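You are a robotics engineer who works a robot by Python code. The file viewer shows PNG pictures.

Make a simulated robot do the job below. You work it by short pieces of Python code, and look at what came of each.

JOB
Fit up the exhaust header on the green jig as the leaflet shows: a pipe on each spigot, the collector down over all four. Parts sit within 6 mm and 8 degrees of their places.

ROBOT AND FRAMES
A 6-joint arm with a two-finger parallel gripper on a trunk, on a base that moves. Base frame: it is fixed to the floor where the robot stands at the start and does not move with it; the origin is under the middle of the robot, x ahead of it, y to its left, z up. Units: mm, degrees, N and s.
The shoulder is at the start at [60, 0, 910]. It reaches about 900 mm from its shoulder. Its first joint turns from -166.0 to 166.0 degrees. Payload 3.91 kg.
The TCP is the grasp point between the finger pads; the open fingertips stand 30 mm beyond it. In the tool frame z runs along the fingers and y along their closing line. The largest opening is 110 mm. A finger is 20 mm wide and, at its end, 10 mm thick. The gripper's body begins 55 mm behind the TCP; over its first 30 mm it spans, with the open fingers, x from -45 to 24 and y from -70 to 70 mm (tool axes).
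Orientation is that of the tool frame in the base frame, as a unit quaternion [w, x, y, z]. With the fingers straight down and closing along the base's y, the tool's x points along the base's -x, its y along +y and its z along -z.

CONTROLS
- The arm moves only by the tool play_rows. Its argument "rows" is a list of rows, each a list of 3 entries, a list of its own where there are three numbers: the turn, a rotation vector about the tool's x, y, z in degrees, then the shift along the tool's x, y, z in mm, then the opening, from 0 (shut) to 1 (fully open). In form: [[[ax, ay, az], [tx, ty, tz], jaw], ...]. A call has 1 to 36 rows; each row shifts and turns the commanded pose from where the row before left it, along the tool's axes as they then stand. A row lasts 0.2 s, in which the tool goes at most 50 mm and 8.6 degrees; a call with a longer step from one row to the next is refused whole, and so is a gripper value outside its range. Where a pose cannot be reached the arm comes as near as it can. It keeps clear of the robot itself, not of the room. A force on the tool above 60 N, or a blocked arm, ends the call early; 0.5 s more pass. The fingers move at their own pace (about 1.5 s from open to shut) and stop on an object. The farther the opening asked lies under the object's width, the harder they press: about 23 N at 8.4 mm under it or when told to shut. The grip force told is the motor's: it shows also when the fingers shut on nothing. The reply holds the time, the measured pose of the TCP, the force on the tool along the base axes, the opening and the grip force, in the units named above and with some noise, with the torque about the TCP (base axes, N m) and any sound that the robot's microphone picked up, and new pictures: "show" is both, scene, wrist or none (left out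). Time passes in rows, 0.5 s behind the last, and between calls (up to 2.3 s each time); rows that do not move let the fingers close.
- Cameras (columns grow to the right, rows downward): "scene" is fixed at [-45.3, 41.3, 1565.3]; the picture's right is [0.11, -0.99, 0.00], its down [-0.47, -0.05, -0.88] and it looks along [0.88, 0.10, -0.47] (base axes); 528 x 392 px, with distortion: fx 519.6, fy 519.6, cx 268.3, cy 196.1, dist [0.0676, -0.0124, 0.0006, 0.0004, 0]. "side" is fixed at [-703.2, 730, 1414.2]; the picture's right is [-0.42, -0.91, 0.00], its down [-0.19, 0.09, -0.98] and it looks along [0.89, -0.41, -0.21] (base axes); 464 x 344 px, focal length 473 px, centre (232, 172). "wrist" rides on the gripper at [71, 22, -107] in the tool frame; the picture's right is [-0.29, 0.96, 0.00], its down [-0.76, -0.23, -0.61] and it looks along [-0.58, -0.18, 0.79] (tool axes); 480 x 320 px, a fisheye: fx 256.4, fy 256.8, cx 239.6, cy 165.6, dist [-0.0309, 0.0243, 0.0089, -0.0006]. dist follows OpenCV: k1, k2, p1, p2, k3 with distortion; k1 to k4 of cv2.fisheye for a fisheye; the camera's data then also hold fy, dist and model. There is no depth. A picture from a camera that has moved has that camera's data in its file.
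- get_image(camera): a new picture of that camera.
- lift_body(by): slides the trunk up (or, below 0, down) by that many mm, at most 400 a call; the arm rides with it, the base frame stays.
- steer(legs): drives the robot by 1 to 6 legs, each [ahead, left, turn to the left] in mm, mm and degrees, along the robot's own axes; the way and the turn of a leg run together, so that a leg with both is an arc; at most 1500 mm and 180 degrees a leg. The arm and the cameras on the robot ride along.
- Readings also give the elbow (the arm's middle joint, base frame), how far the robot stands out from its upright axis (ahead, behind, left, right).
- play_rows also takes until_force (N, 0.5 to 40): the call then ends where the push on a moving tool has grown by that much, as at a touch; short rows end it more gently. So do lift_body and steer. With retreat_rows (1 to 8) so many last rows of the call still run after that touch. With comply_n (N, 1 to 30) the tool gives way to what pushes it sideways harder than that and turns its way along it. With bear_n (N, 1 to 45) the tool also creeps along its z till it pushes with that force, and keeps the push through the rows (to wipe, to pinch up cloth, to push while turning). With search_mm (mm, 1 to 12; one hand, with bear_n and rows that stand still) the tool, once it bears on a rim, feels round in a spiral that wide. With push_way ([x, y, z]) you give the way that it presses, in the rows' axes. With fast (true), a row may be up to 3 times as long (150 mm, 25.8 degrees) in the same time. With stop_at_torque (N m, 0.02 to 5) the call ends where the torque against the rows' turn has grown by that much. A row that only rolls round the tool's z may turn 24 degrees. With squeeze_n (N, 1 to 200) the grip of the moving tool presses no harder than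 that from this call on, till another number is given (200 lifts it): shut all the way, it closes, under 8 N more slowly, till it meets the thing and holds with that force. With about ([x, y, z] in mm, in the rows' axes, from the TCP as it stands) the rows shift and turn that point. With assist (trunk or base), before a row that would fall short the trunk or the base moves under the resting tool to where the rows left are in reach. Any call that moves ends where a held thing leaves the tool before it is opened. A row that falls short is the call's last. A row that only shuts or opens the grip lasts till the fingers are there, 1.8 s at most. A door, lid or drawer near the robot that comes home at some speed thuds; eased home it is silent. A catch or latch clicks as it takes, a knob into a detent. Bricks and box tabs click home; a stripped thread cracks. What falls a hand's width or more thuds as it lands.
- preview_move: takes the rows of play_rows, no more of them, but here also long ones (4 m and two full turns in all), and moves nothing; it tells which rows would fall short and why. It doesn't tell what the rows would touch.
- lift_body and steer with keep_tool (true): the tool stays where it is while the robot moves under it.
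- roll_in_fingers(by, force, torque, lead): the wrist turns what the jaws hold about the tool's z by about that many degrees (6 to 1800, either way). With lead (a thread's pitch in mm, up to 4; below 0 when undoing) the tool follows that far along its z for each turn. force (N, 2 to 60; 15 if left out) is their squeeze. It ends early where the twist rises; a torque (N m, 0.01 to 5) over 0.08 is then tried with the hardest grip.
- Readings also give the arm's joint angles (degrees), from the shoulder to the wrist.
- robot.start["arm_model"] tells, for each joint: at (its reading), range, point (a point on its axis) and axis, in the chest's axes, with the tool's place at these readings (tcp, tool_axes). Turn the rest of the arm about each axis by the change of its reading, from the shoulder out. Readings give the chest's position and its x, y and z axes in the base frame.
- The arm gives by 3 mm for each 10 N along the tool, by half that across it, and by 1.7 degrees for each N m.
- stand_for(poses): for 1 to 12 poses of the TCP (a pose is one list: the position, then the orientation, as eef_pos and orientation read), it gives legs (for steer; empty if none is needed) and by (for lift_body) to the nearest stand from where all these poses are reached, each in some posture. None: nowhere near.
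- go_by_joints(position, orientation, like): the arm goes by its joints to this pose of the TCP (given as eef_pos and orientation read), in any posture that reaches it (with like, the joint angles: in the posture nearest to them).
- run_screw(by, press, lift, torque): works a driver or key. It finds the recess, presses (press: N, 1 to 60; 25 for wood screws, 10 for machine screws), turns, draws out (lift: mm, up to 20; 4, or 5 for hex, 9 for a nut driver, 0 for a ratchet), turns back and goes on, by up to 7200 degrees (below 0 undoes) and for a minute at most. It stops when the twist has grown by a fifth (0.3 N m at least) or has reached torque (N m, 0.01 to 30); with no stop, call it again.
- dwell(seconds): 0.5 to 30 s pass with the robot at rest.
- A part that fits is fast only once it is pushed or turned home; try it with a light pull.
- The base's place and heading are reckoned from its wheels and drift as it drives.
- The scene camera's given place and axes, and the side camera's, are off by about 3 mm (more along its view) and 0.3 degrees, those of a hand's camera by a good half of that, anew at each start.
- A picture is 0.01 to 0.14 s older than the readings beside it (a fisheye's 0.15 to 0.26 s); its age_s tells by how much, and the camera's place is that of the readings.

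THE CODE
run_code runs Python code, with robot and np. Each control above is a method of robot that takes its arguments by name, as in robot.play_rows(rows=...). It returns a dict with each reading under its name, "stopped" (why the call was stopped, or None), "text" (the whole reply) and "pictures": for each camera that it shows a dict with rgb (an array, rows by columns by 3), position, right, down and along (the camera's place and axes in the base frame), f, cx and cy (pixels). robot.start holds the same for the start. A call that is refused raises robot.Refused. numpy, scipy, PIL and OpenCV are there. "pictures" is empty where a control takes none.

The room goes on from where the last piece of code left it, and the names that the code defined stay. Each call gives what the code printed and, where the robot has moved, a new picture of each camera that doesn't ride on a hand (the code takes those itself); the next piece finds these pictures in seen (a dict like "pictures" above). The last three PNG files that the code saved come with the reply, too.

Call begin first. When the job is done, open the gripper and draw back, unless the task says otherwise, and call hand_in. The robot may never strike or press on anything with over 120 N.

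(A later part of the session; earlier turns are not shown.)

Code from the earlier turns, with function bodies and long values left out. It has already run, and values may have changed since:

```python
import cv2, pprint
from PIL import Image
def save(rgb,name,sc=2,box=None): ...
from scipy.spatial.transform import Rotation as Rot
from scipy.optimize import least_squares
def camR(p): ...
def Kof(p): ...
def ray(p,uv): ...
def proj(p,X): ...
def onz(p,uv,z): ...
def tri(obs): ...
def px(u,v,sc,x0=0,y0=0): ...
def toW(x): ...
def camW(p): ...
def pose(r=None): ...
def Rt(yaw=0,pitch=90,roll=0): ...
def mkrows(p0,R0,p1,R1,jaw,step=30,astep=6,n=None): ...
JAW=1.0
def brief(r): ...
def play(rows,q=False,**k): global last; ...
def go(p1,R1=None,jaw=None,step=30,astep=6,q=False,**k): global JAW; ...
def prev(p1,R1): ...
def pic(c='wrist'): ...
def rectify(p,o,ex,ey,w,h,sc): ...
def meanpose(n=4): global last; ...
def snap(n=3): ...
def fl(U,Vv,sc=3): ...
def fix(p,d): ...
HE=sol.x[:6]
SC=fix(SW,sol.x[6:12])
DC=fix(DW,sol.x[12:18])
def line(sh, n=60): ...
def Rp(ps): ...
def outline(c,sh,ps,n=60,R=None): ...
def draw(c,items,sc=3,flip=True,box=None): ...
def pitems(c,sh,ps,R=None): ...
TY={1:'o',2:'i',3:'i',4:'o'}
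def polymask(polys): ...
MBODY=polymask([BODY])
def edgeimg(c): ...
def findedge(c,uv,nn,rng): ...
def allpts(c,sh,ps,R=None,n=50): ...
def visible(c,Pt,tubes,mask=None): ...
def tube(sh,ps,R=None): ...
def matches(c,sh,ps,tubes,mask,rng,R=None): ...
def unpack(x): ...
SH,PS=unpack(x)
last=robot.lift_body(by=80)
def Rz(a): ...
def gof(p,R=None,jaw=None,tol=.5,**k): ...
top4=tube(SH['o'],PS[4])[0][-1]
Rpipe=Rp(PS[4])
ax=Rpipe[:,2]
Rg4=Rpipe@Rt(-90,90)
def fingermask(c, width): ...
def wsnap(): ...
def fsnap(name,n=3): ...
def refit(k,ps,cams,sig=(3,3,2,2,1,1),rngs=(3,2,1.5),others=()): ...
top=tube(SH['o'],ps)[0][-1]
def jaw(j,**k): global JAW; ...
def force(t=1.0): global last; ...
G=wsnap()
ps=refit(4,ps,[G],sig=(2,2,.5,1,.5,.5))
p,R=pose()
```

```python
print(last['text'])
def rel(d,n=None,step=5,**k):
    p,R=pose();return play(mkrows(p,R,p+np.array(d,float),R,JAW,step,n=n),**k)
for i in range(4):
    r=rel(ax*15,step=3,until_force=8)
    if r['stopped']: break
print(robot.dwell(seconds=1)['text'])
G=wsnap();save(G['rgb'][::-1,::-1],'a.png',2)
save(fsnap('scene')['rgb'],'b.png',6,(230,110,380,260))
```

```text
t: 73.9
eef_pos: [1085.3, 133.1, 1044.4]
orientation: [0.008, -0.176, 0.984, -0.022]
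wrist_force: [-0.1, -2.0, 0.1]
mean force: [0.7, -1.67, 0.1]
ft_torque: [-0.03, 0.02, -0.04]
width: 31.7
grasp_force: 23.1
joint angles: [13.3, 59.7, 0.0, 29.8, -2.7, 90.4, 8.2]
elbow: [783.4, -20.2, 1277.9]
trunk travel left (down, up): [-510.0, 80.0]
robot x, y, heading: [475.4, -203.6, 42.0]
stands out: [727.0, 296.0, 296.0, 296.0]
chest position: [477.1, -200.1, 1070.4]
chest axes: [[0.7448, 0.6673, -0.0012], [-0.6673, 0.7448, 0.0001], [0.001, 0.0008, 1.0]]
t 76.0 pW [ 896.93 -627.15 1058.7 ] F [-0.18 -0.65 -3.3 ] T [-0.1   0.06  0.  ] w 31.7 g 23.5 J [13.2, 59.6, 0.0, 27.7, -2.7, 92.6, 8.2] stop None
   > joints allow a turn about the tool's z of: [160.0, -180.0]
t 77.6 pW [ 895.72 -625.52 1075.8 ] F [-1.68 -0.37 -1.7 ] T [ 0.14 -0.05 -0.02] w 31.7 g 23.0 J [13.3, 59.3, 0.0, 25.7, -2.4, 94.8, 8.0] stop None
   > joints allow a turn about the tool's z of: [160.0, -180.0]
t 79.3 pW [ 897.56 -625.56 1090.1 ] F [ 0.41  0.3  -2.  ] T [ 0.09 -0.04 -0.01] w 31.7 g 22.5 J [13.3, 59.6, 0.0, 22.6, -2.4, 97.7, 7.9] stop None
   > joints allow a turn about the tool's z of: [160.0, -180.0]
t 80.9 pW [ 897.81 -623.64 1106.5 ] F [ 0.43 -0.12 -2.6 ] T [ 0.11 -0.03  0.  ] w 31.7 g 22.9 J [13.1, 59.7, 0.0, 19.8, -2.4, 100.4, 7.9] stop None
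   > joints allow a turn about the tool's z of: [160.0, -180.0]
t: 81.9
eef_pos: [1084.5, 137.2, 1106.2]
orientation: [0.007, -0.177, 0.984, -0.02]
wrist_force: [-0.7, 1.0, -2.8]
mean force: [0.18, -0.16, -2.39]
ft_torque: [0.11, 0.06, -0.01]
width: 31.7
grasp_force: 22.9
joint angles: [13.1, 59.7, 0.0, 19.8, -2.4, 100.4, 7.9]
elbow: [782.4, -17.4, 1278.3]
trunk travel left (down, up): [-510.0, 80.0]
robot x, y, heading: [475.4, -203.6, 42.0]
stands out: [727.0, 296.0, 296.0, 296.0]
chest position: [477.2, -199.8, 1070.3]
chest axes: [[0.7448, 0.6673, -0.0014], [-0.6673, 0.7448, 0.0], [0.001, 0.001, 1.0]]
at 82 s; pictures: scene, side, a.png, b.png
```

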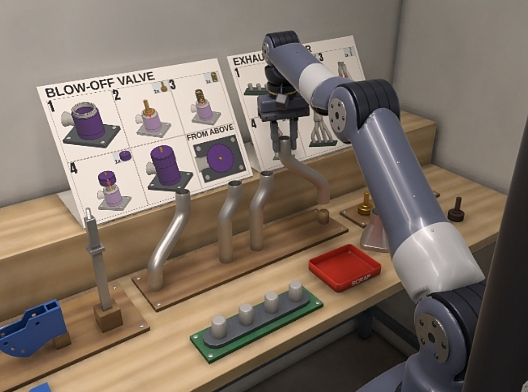

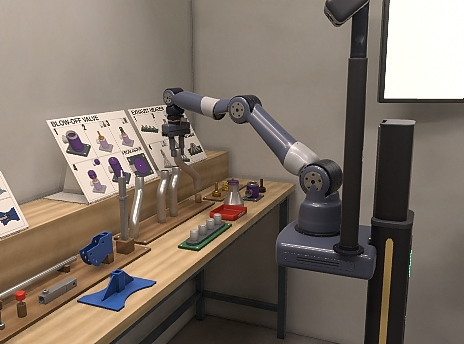

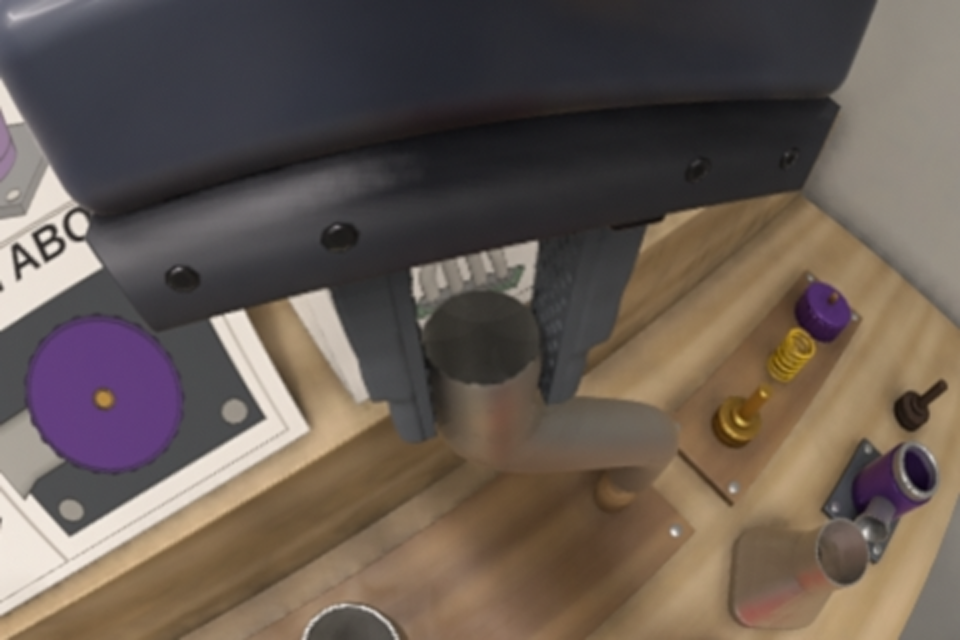

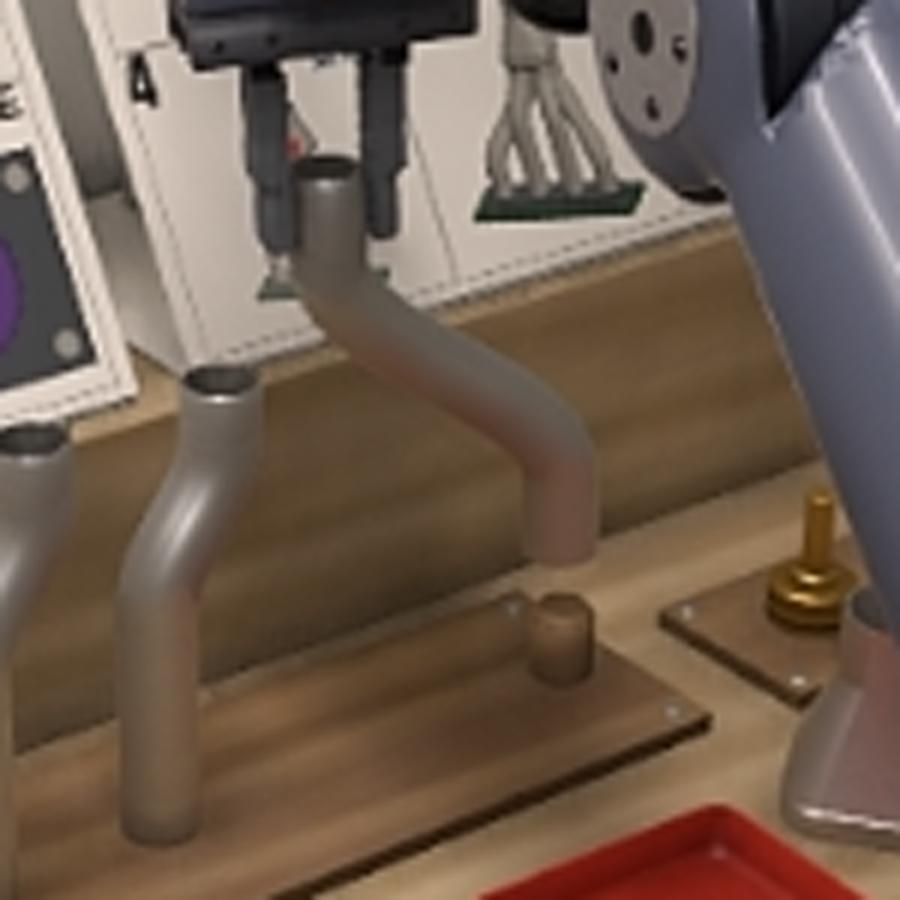

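```python
def force(t=1.0):
    global last
    last=robot.dwell(seconds=t);return toW(last['mean force']),toW(last['ft_torque'])
def brief(r):
    p,R=pose(r)
    print('t',r['t'],'pW',p,'F',toW(r.get('mean force',r['wrist_force'])),'T',toW(r['ft_torque']),'w',r['width'],'g',r['grasp_force'],'stop',r['stopped'])
    for l in r['text'].split('\n'):
        if l.split(':')[0] not in ('t','eef_pos','orientation','wrist_force','ft_torque','width','grasp_force','joint angles','elbow','trunk travel left (down, up)','robot x, y, heading','stands out','chest position','chest axes','mean force',"joints allow a turn about the tool's z of"): print('   >',l)
def inhand(ps,tool=None):
    p,R=tool or pose();return R.T@(ps[:3]-p),R.T@Rp(ps)
def pipe_from(ih,tool=None):
    p,R=tool or pose();return np.r_[p+R@ih[0],Rot.from_matrix(R@ih[1]).as_euler('ZYX',degrees=True)]
def tool_for(ps,ih):
    R=Rp(np.array(ps,float))@ih[1].T;return np.array(ps[:3],float)-R@ih[0],R
IH=inhand(ps,(np.array([895.53,-627.37,1044.4]),Rg4));print(IH)
SP={1:np.array([652.7,-288.2,904.]),2:np.array([652.15,-348.3,904.]),3:np.array([651.6,-408.4,904.]),4:np.array([651.05,-468.5,904.])}
rel([-130,0,15],step=20)
go(*tool_for([*(SP[4]+[0,0,35]),49.5,0,0],IH),step=20)
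go(*tool_for([*(SP[4]+[0,0,10]),49.5,0,0],IH),step=8)
G=wsnap();Sn=fsnap('scene');Dn=fsnap('side')
ps=pipe_from(IH);print(ps)
ps=refit(4,ps,[G,Sn,Dn],sig=(4,4,3,2,2,2))
def circ(c,r,n=24): 
    th=np.linspace(0,2*np.pi,n,endpoint=False);return np.array(c)+r*np.c_[np.cos(th),np.sin(th),0*th]
def spitems(): return [(circ(SP[k],11),(255,255,0)) for k in SP]
def show3(items,sbox=(200,180,350,340),dbox=(165,165,255,255)):
    Image.fromarray(draw(G,items(G))).save('a.png')
    Image.fromarray(np.hstack([cv2.resize(draw(Sn,items(Sn),6,False,sbox),None,fx=1,fy=1)[:900],draw(Dn,items(Dn),10,False,dbox)[:900]])).save('b.png')
show3(lambda c:pitems(c,SH['o'],ps)+spitems())
```

```text
(array([ -1.83, -97.25, 186.81]), array([[ 0.,  1.,  0.],
       [ 1., -0.,  0.],
       [ 0.,  0., -1.]]))
t 84.2 pW [ 768.29 -621.93 1119.5 ] F [-0.06 -0.22 -2.3 ] T [ 0.1  -0.02 -0.05] w 31.7 g 22.8 stop None
t 87.5 pW [ 711.59 -396.76 1127.1 ] F [-1.08  0.3  -2.7 ] T [ 0.09 -0.04  0.03] w 31.7 g 22.8 stop None
t 88.7 pW [ 712.49 -392.32 1099.2 ] F [-0.15  0.13 -2.6 ] T [ 0.07 -0.02  0.  ] w 31.7 g 23.6 stop None
[ 650.05 -465.9   911.99   49.28   -0.07    0.15]
pipe 4 [ 648.27 -465.56  912.18   48.82   -0.05    0.13] top [ 713.02 -392.19 1101.88] med 0.23 [60, 123, 124]
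at 89 s; pictures: scene, side, a.png, b.png
```

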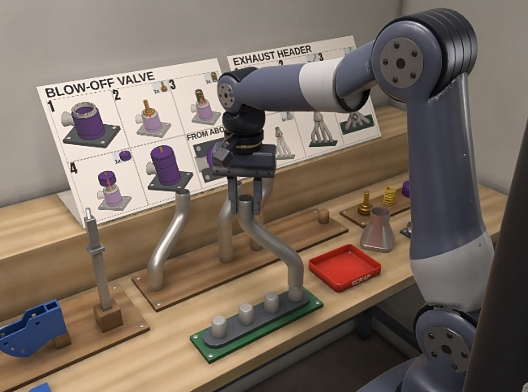

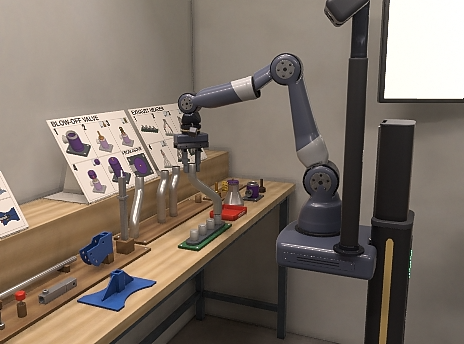

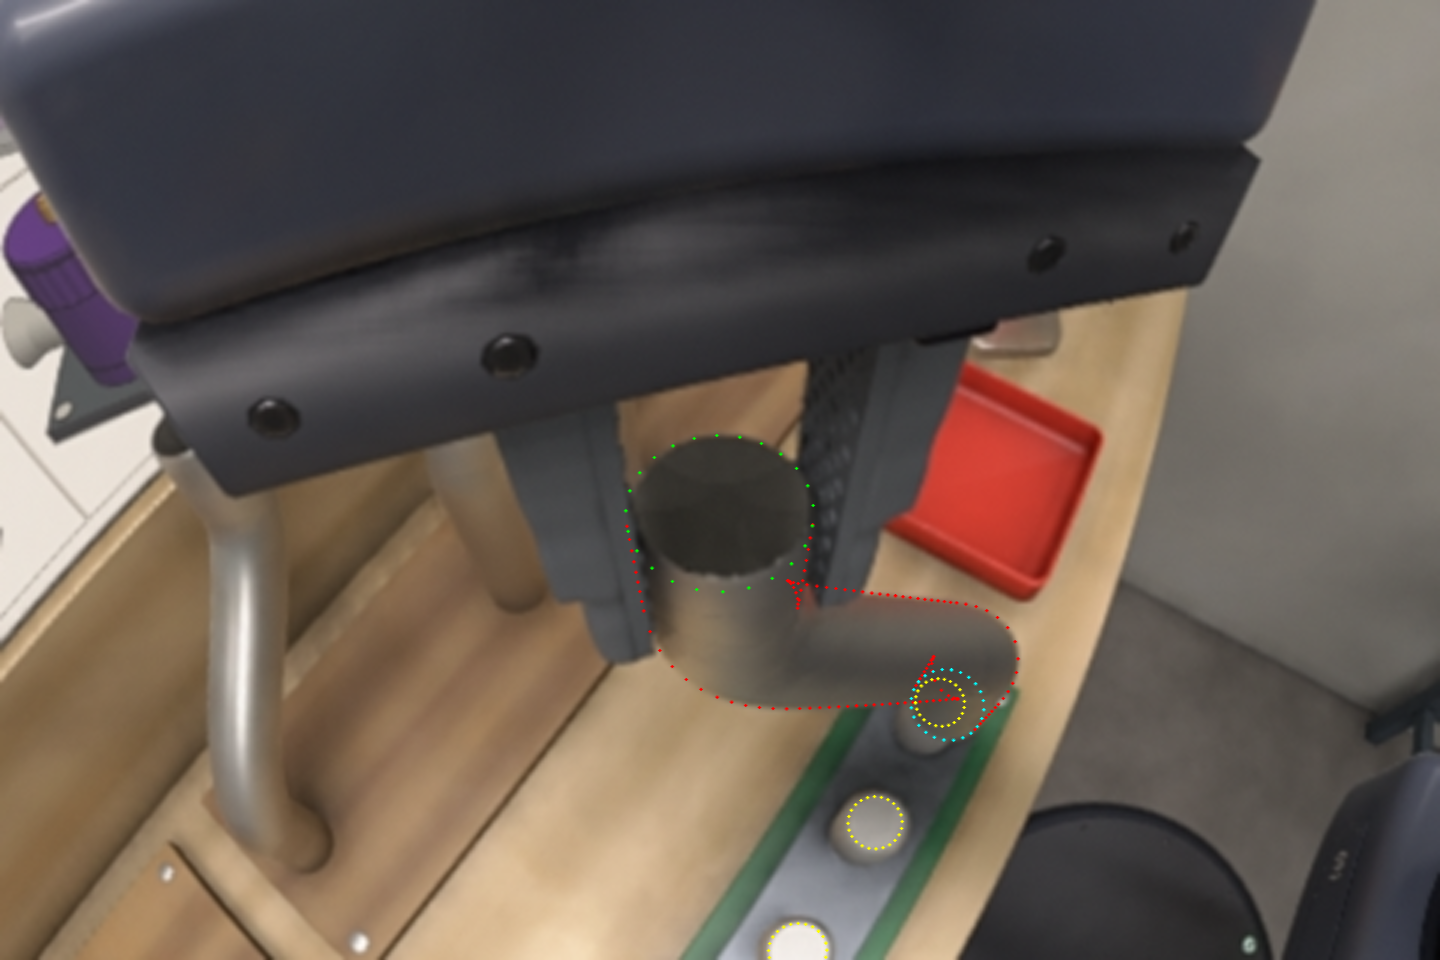

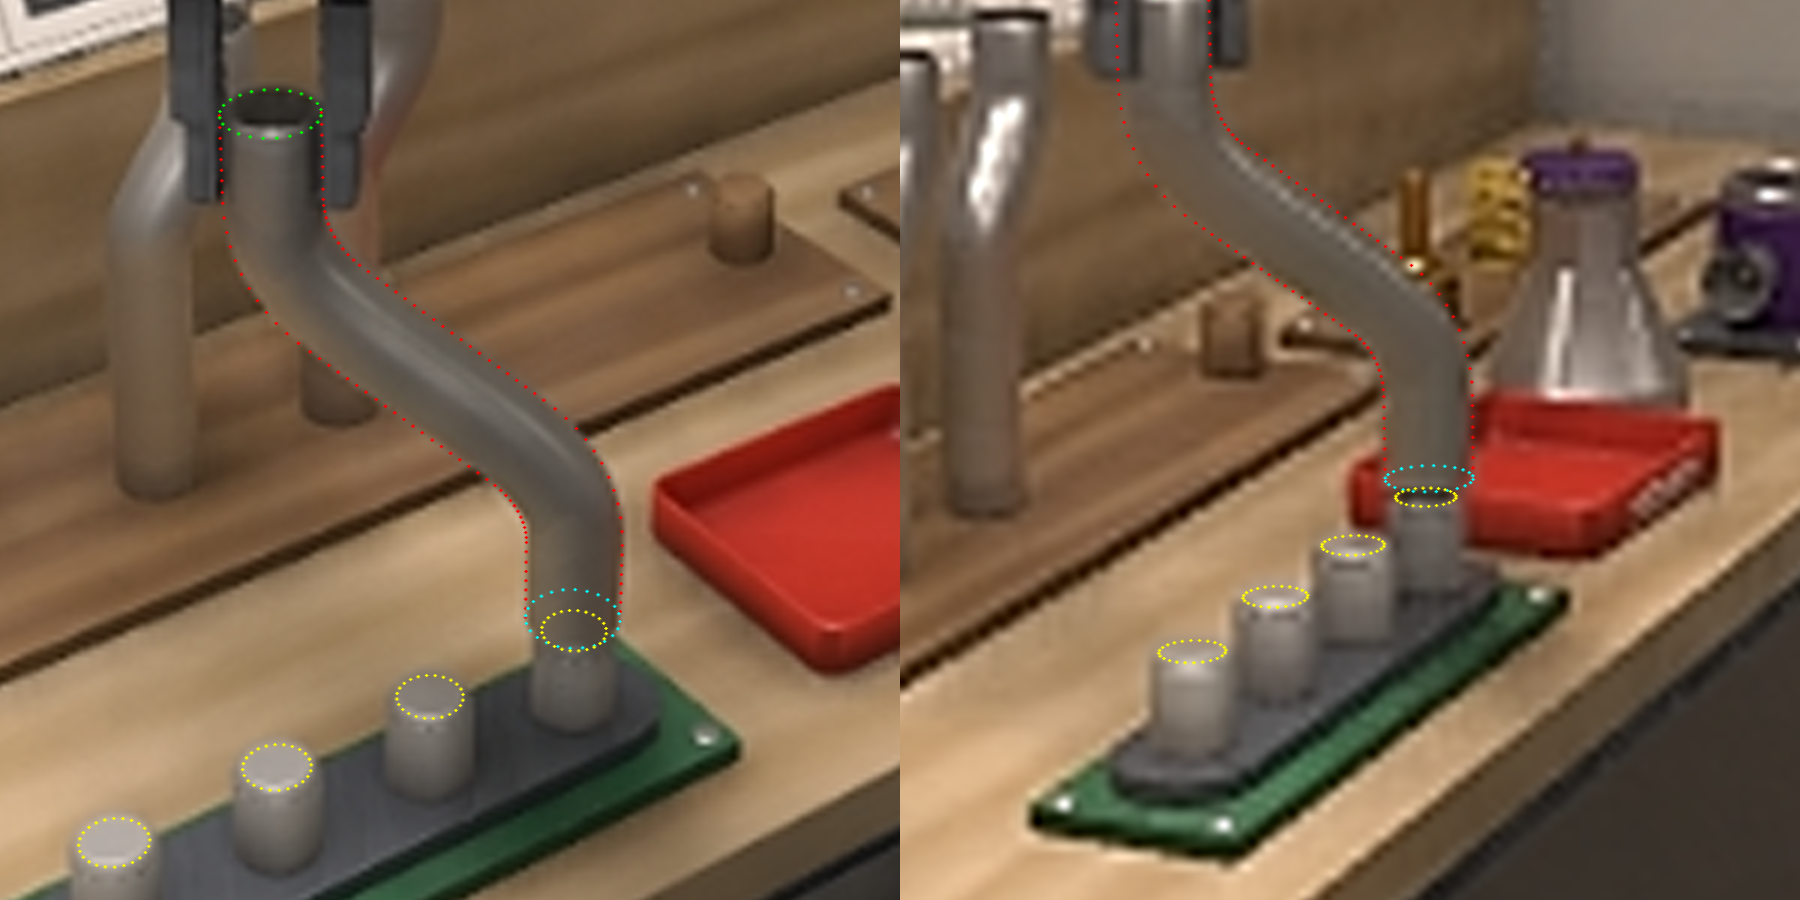

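```python
IH=inhand(ps)
rel([2.7,-2.8,-4],n=2)
G=wsnap();Sn=fsnap('scene');Dn=fsnap('side')
ps=pipe_from(IH);print(ps)
for cams in([G],[Sn,Dn],[G,Sn,Dn]): ps2=refit(4,ps,cams,sig=(3,3,2,1,1,1))
show3(lambda c:pitems(c,SH['o'],ps2)+spitems())
print(force())
```

```text
t 90.0 pW [ 714.92 -396.65 1095.9 ] F [ 0.27  0.3  -2.7 ] T [ 0.05 -0.06 -0.02] w 31.7 g 22.4 stop None
[ 650.69 -469.89  908.88   48.82   -0.05    0.13]
pipe 4 [ 651.58 -468.92  906.84   48.99   -0.22    0.2 ] top [ 715.91 -395.92 1096.82] med 0.17 [63]
pipe 4 [ 652.23 -469.62  907.49   48.66    0.24    0.35] top [ 718.38 -396.2  1096.68] med 0.2 [123, 114]
pipe 4 [ 651.69 -468.98  907.73   48.85   -0.03   -0.01] top [ 716.1  -395.23 1097.4 ] med 0.18 [61, 125, 116]
(array([ 0.02,  0.1 , -2.48]), array([ 0.09, -0.04, -0.02]))
at 91 s; pictures: scene, side, a.png, b.png
```

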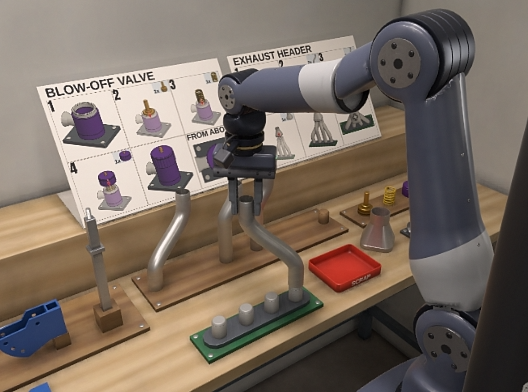

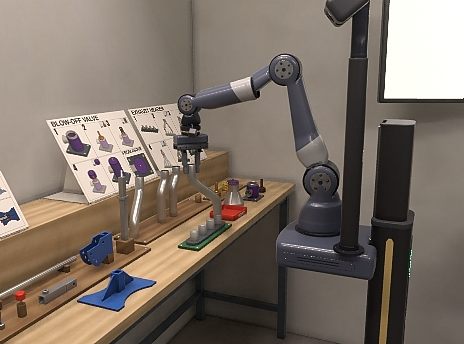

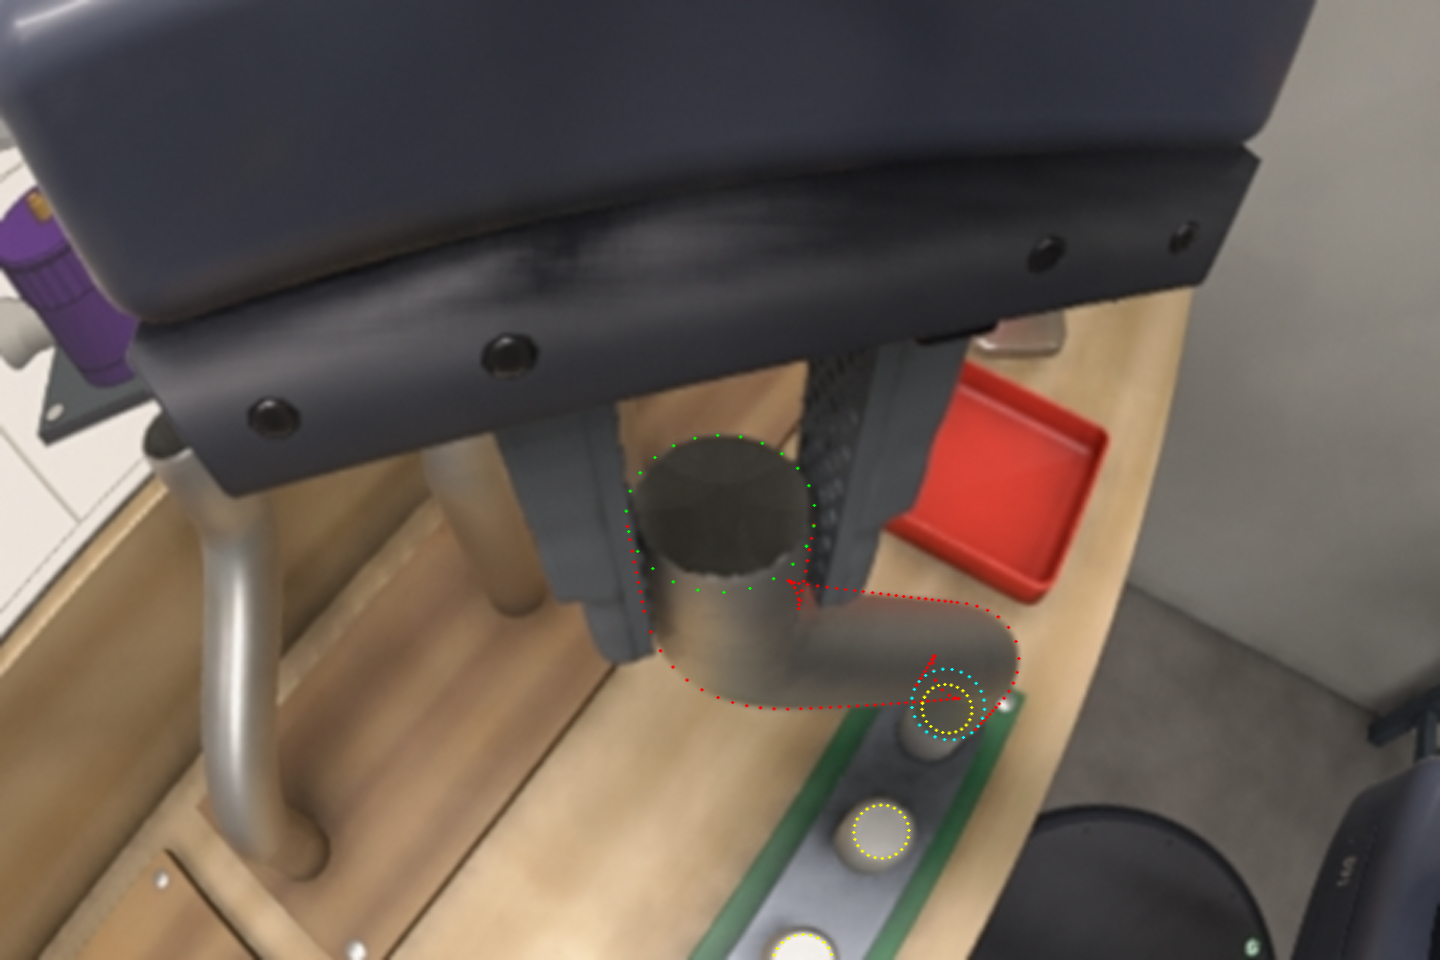

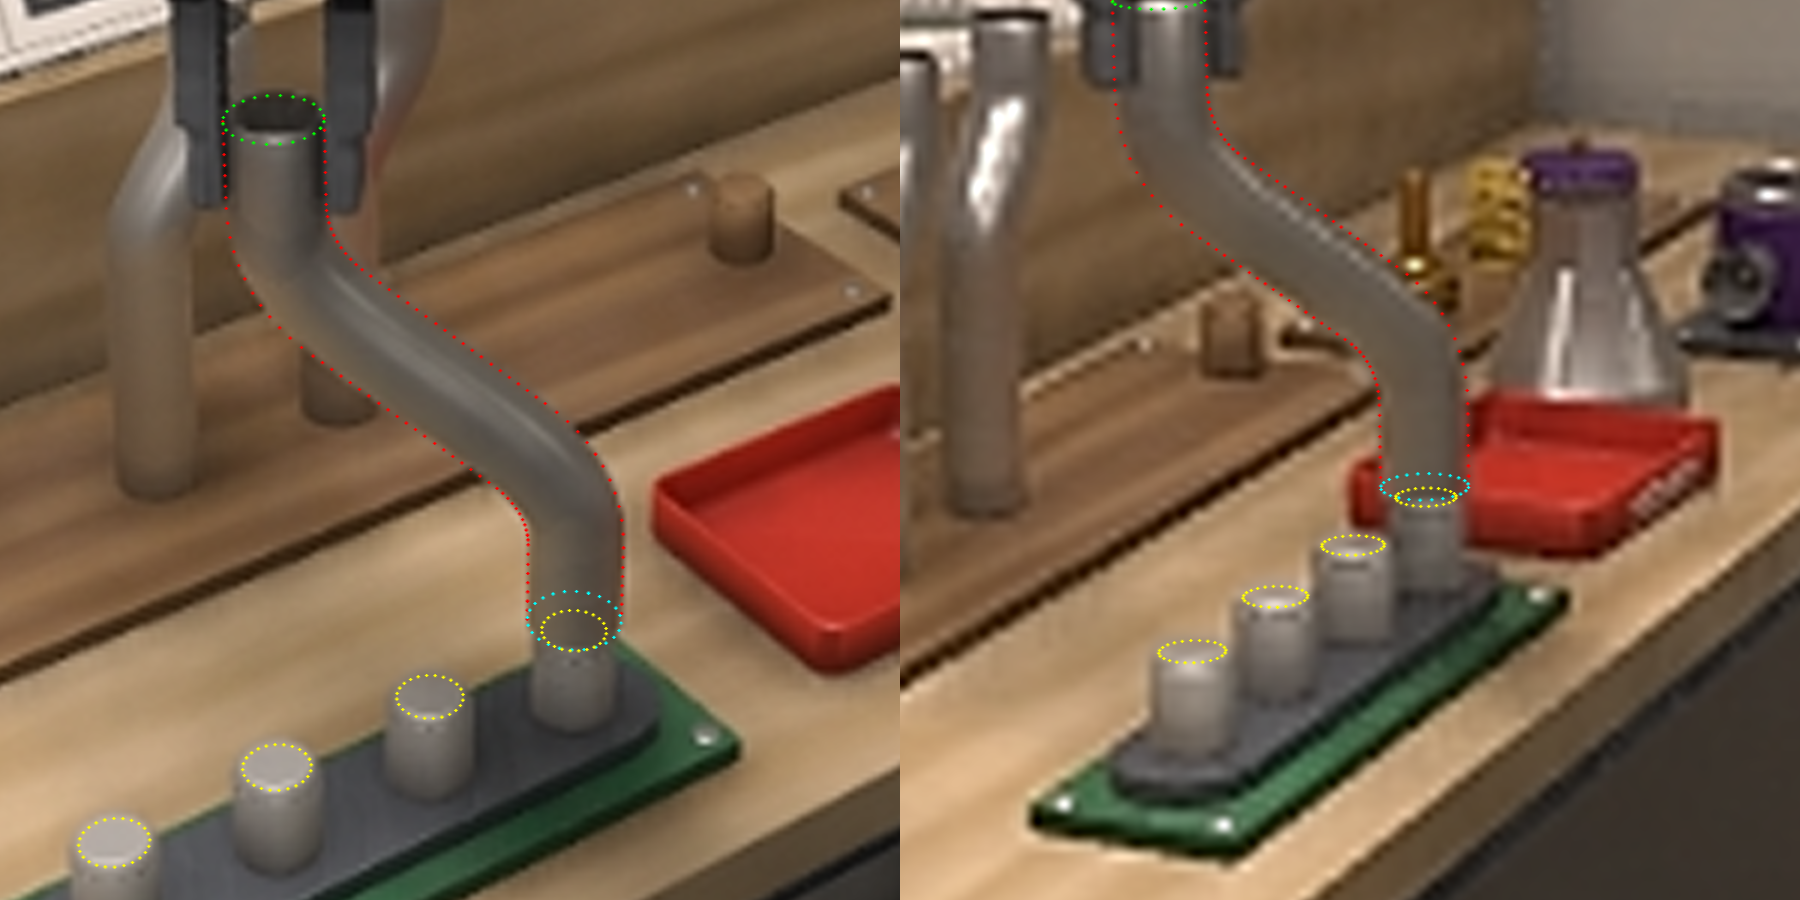

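```python
IH=inhand(ps2)
rel([-.5,.4,0],n=1,q=True)
for i in range(8):
    r=rel([0,0,-6],n=4,until_force=3,q=True)
    F,T=force(.6);print(pipe_from(IH),F,T)
    if r['stopped']: break
G=wsnap();Sn=fsnap('scene');Dn=fsnap('side')
ps=refit(4,pipe_from(IH),[G,Sn,Dn],sig=(3,3,2,1,1,1))
show3(lambda c:pitems(c,SH['o'],ps)+spitems())
```

```text
[ 652.09 -469.88  902.33   48.85   -0.03   -0.01] [ 0.1  -0.28 -2.72] [ 0.06 -0.04  0.03]
[ 652.69 -469.21  896.43   48.85   -0.03   -0.01] [ 0.06 -0.35 -2.5 ] [ 0.07 -0.07  0.01]
[ 650.81 -468.46  890.93   48.85   -0.03   -0.01] [ 0.25 -0.24 -2.38] [ 0.06 -0.11  0.01]
[ 651.82 -468.69  883.83   48.74   -0.03   -0.01] [ 0.16  0.24 -2.44] [ 0.12 -0.09  0.01]
[ 651.52 -469.76  877.23   48.85   -0.03   -0.01] [ 0.09 -0.14 -2.83] [ 0.08 -0.06  0.02]
t 102.2 pW [ 715.56 -396.83 1061.5 ] F [-0.96  0.73 -4.2 ] T [ 0.1  -0.04 -0.06] w 31.7 g 23.3 stop stopped in row 4: the force on the tool changed by as much as was asked; the commanded pose now lies on the row's line, as far along as the tool got
   > stopped in row 4: the force on the tool changed by as much as was asked; the commanded pose now lies on the row's line, as far along as the tool got
[ 652.52 -468.55  873.14   48.74   -0.15    0.11] [-1.25 -0.12 -4.56] [ 0.12 -0.04 -0.06]
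pipe 4 [ 651.43 -469.03  872.07   48.78   -0.18    0.69] top [ 717.33 -397.24 1061.98] med 0.23 [59, 125, 118]
at 103 s; pictures: scene, side, a.png, b.png
```

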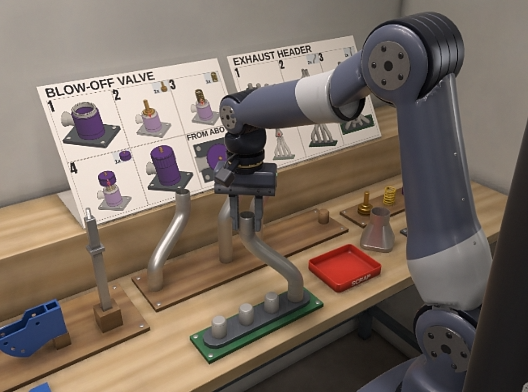

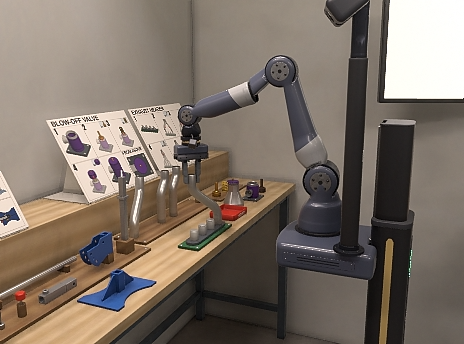

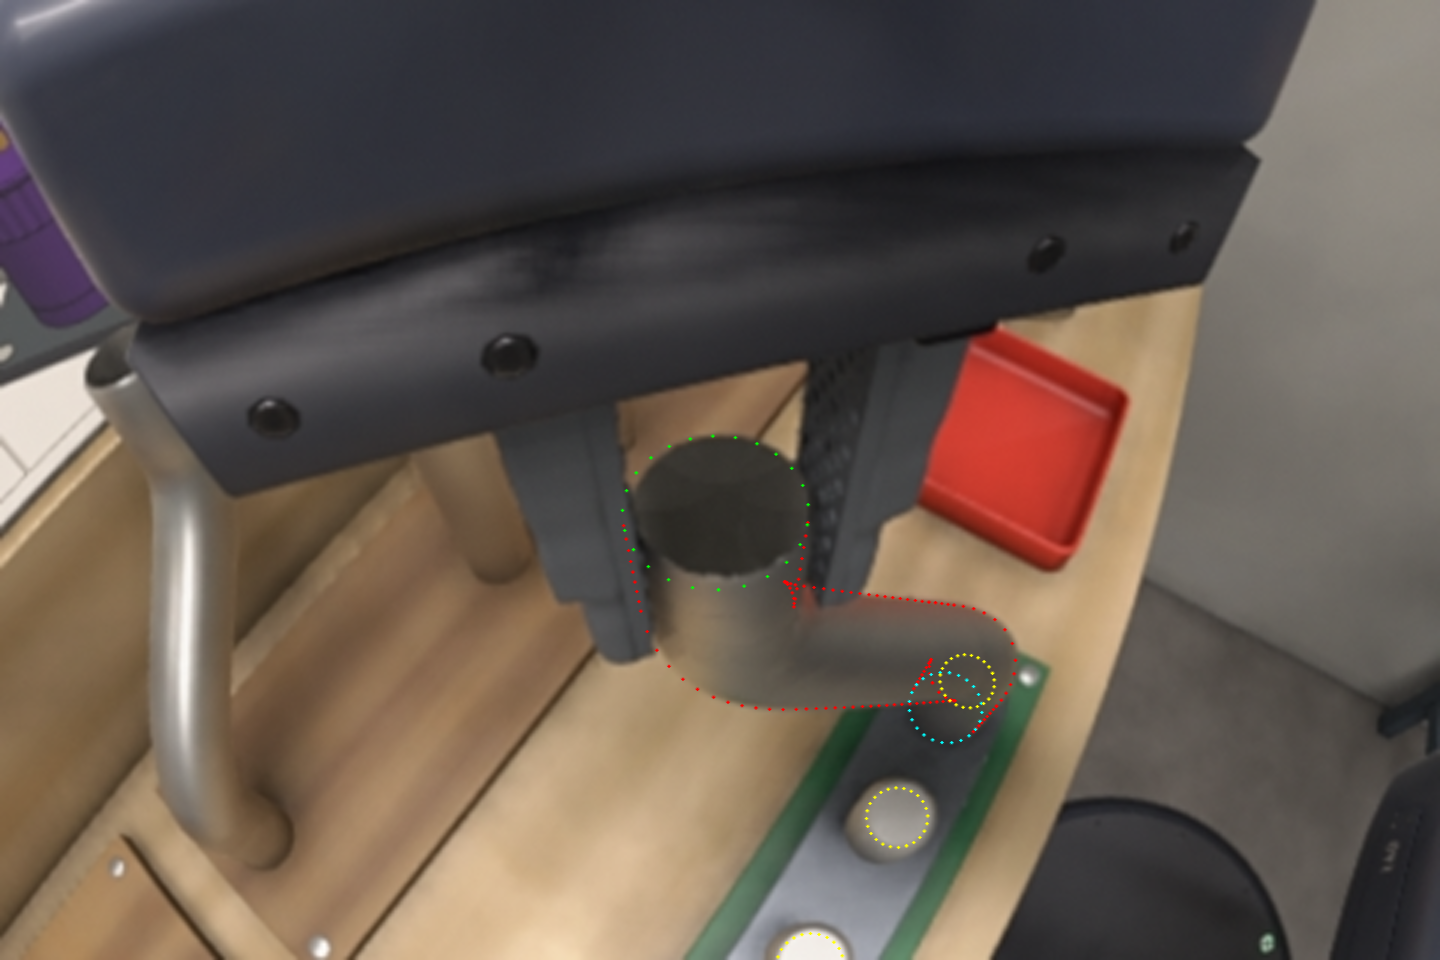

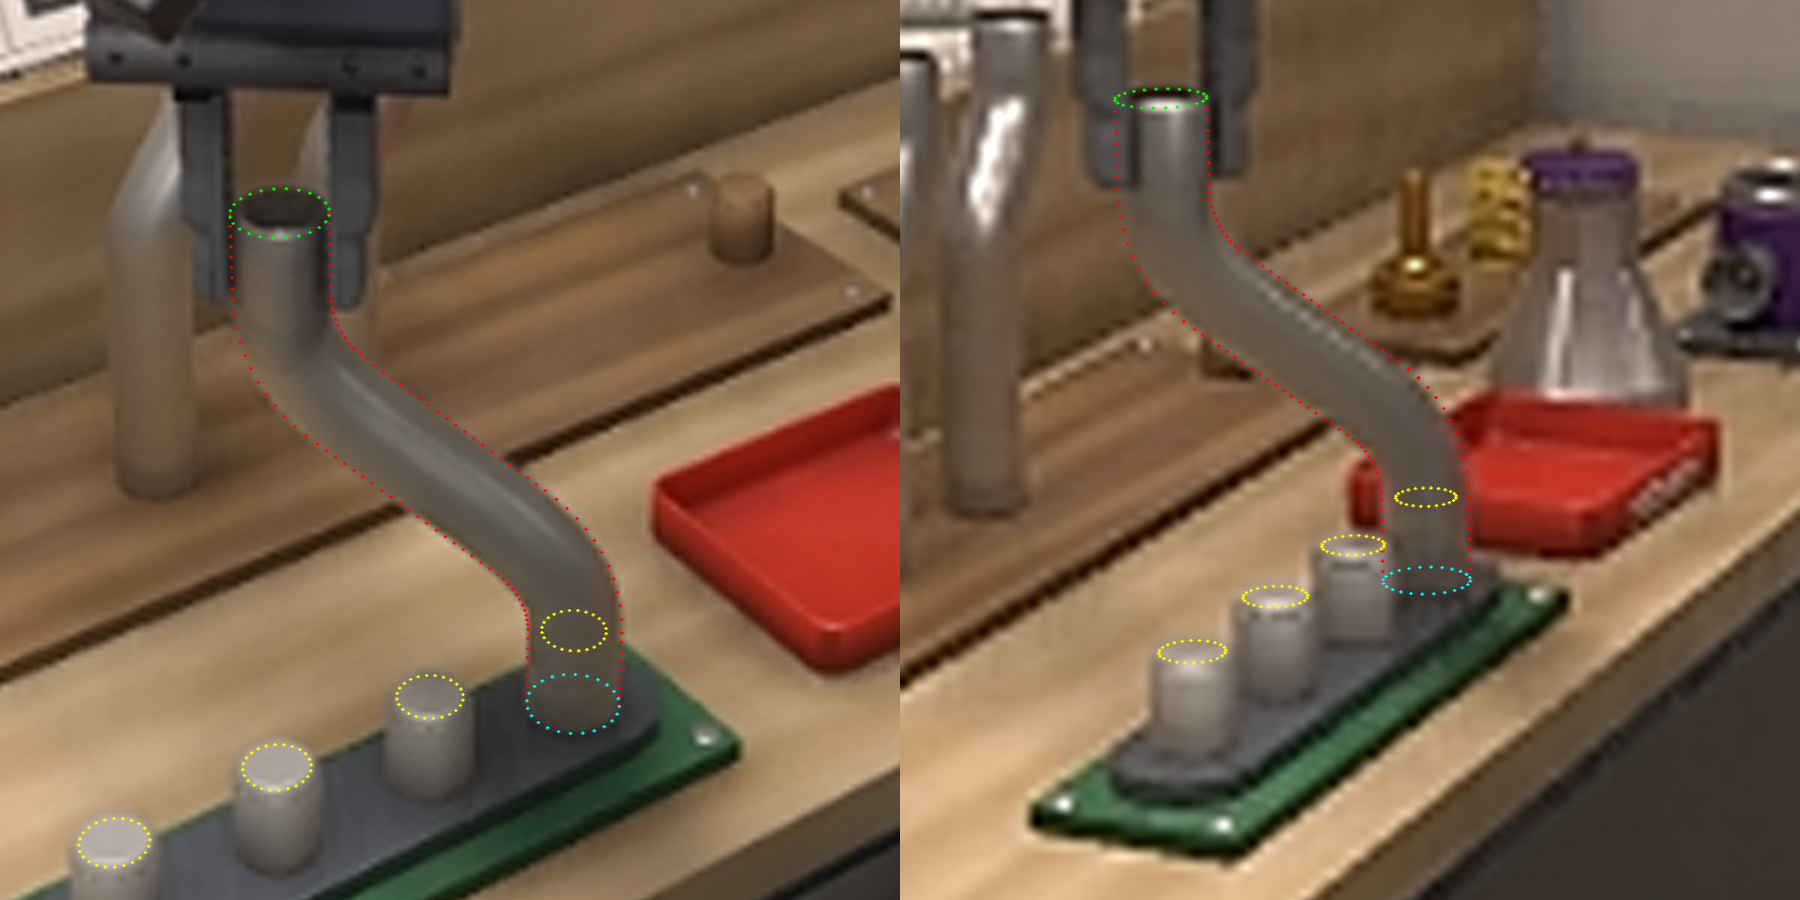

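```python
for i in range(8):
    r=rel([0,0,-1],n=1,q=True)
    F,T=force(.8);print(pipe_from(IH),F,T)
    if F[2]>2.5: break
```

```text
[ 652.4  -468.68  873.23   48.74   -0.03    0.11] [-0.49  0.62 -2.13] [ 0.07  0.02 -0.05]
[ 651.66 -469.33  873.22   48.62    0.08   -0.01] [-0.11  1.45 -0.28] [ 0.04  0.07 -0.07]
[ 651.64 -469.21  873.13   48.62   -0.03   -0.01] [0.66 1.81 1.82] [ 0.04  0.02 -0.09]
[ 651.73 -469.52  873.12   48.62    0.08   -0.12] [1.23 2.37 4.28] [-0.03  0.06 -0.05]
at 108 s; pictures: scene, side
```

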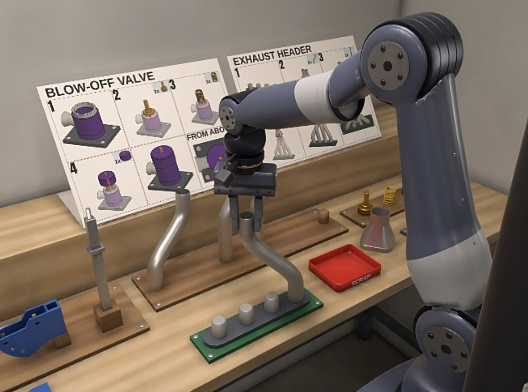

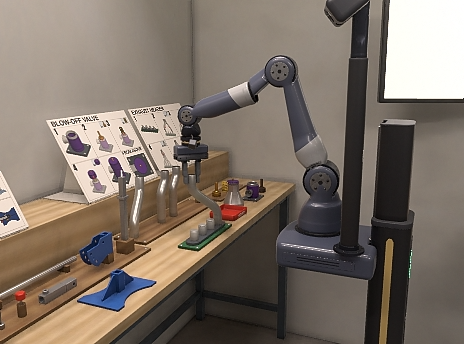

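```python
for i in range(6):
    r=rel([0,0,1],n=1,q=True)
    F,T=force(.6);print(pipe_from(IH),F,T)
    if F[2]<-6: break
n_up=i+1
```

```text
[ 651.71 -469.54  873.13   48.62   -0.03   -0.12] [1.1  2.66 1.88] [ 0.03 -0.03 -0.09]
[ 651.71 -469.54  873.23   48.62   -0.03   -0.12] [1.08 2.63 2.11] [ 0.07 -0.04 -0.14]
[ 651.5  -469.21  873.13   48.62   -0.03   -0.01] [-0.29  1.   -1.15] [ 0.06 -0.05 -0.07]
[ 652.79 -468.96  872.25   48.62   -0.26   -0.01] [-0.04  1.08 -3.53] [ 0.14 -0.11 -0.07]
[ 652.61 -469.17  872.44   48.62   -0.15   -0.01] [-1.13  0.58 -4.7 ] [ 0.19 -0.1  -0.09]
[ 652.17 -468.6   876.33   48.85   -0.03   -0.01] [ 0.45 -0.27 -2.86] [ 0.07 -0.02 -0.01]
at 114 s; pictures: scene, side
```

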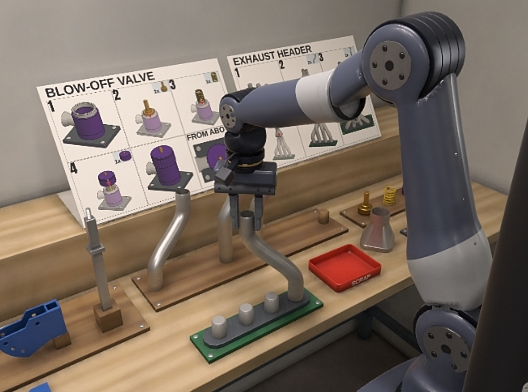

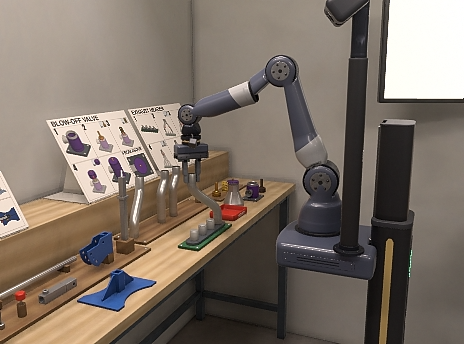

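```python
for i in range(10):
    r=rel([0,0,-1],n=1,q=True)
    F,T=force(.6);print(pipe_from(IH),F,T)
    if F[2]>3: break
rel([0,0,1.5],n=1,q=True);print(force())
jaw(.42)
rel([0,0,45],step=8)
G=wsnap();Sn=fsnap('scene');Dn=fsnap('side')
ps=refit(4,ps,[G,Sn,Dn],sig=(1,1,1,2,2,2))
show3(lambda c:pitems(c,SH['o'],ps)+spitems())
```

```text
[ 652.03 -468.35  876.03   48.74   -0.03    0.11] [ 0.24  0.06 -2.58] [ 0.1  -0.04 -0.05]
[ 651.   -467.95  873.73   48.85   -0.03   -0.01] [ 0.16 -0.57 -2.79] [ 0.06 -0.12  0.05]
[ 651.36 -468.14  873.33   48.85   -0.03   -0.01] [ 0.15 -0.11 -2.55] [ 0.09 -0.04  0.01]
[ 650.94 -469.78  872.23   48.85   -0.03   -0.12] [ 0.23  0.03 -1.83] [-0.03 -0.09  0.05]
[ 651.04 -469.97  872.22   48.85    0.08   -0.12] [0.56 0.86 1.34] [-0.04 -0.03  0.02]
[ 652.49 -468.96  871.52   48.85    0.2    -0.12] [1.23 1.7  3.63] [-0.11  0.04  0.01]
(array([0.3 , 1.16, 1.76]), array([-0.1 ,  0.04, -0.02]))
t 123.1 pW [ 716.08 -395.96 1059.8 ] F [ 0.1   0.1  -0.33] T [-0.04  0.01 -0.01] w 46.5 g 0.1 stop None
t 124.7 pW [ 713.96 -397.41 1103.4 ] F [0.33 0.51 0.3 ] T [-0.01 -0.01 -0.02] w 46.5 g 0.0 stop None
pipe 4 [ 649.92 -468.32  871.61   48.16    1.08   -0.35] top [ 716.81 -391.89 1059.34] med 0.26 [82, 126, 116]
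at 125 s; pictures: scene, side, a.png, b.png
```

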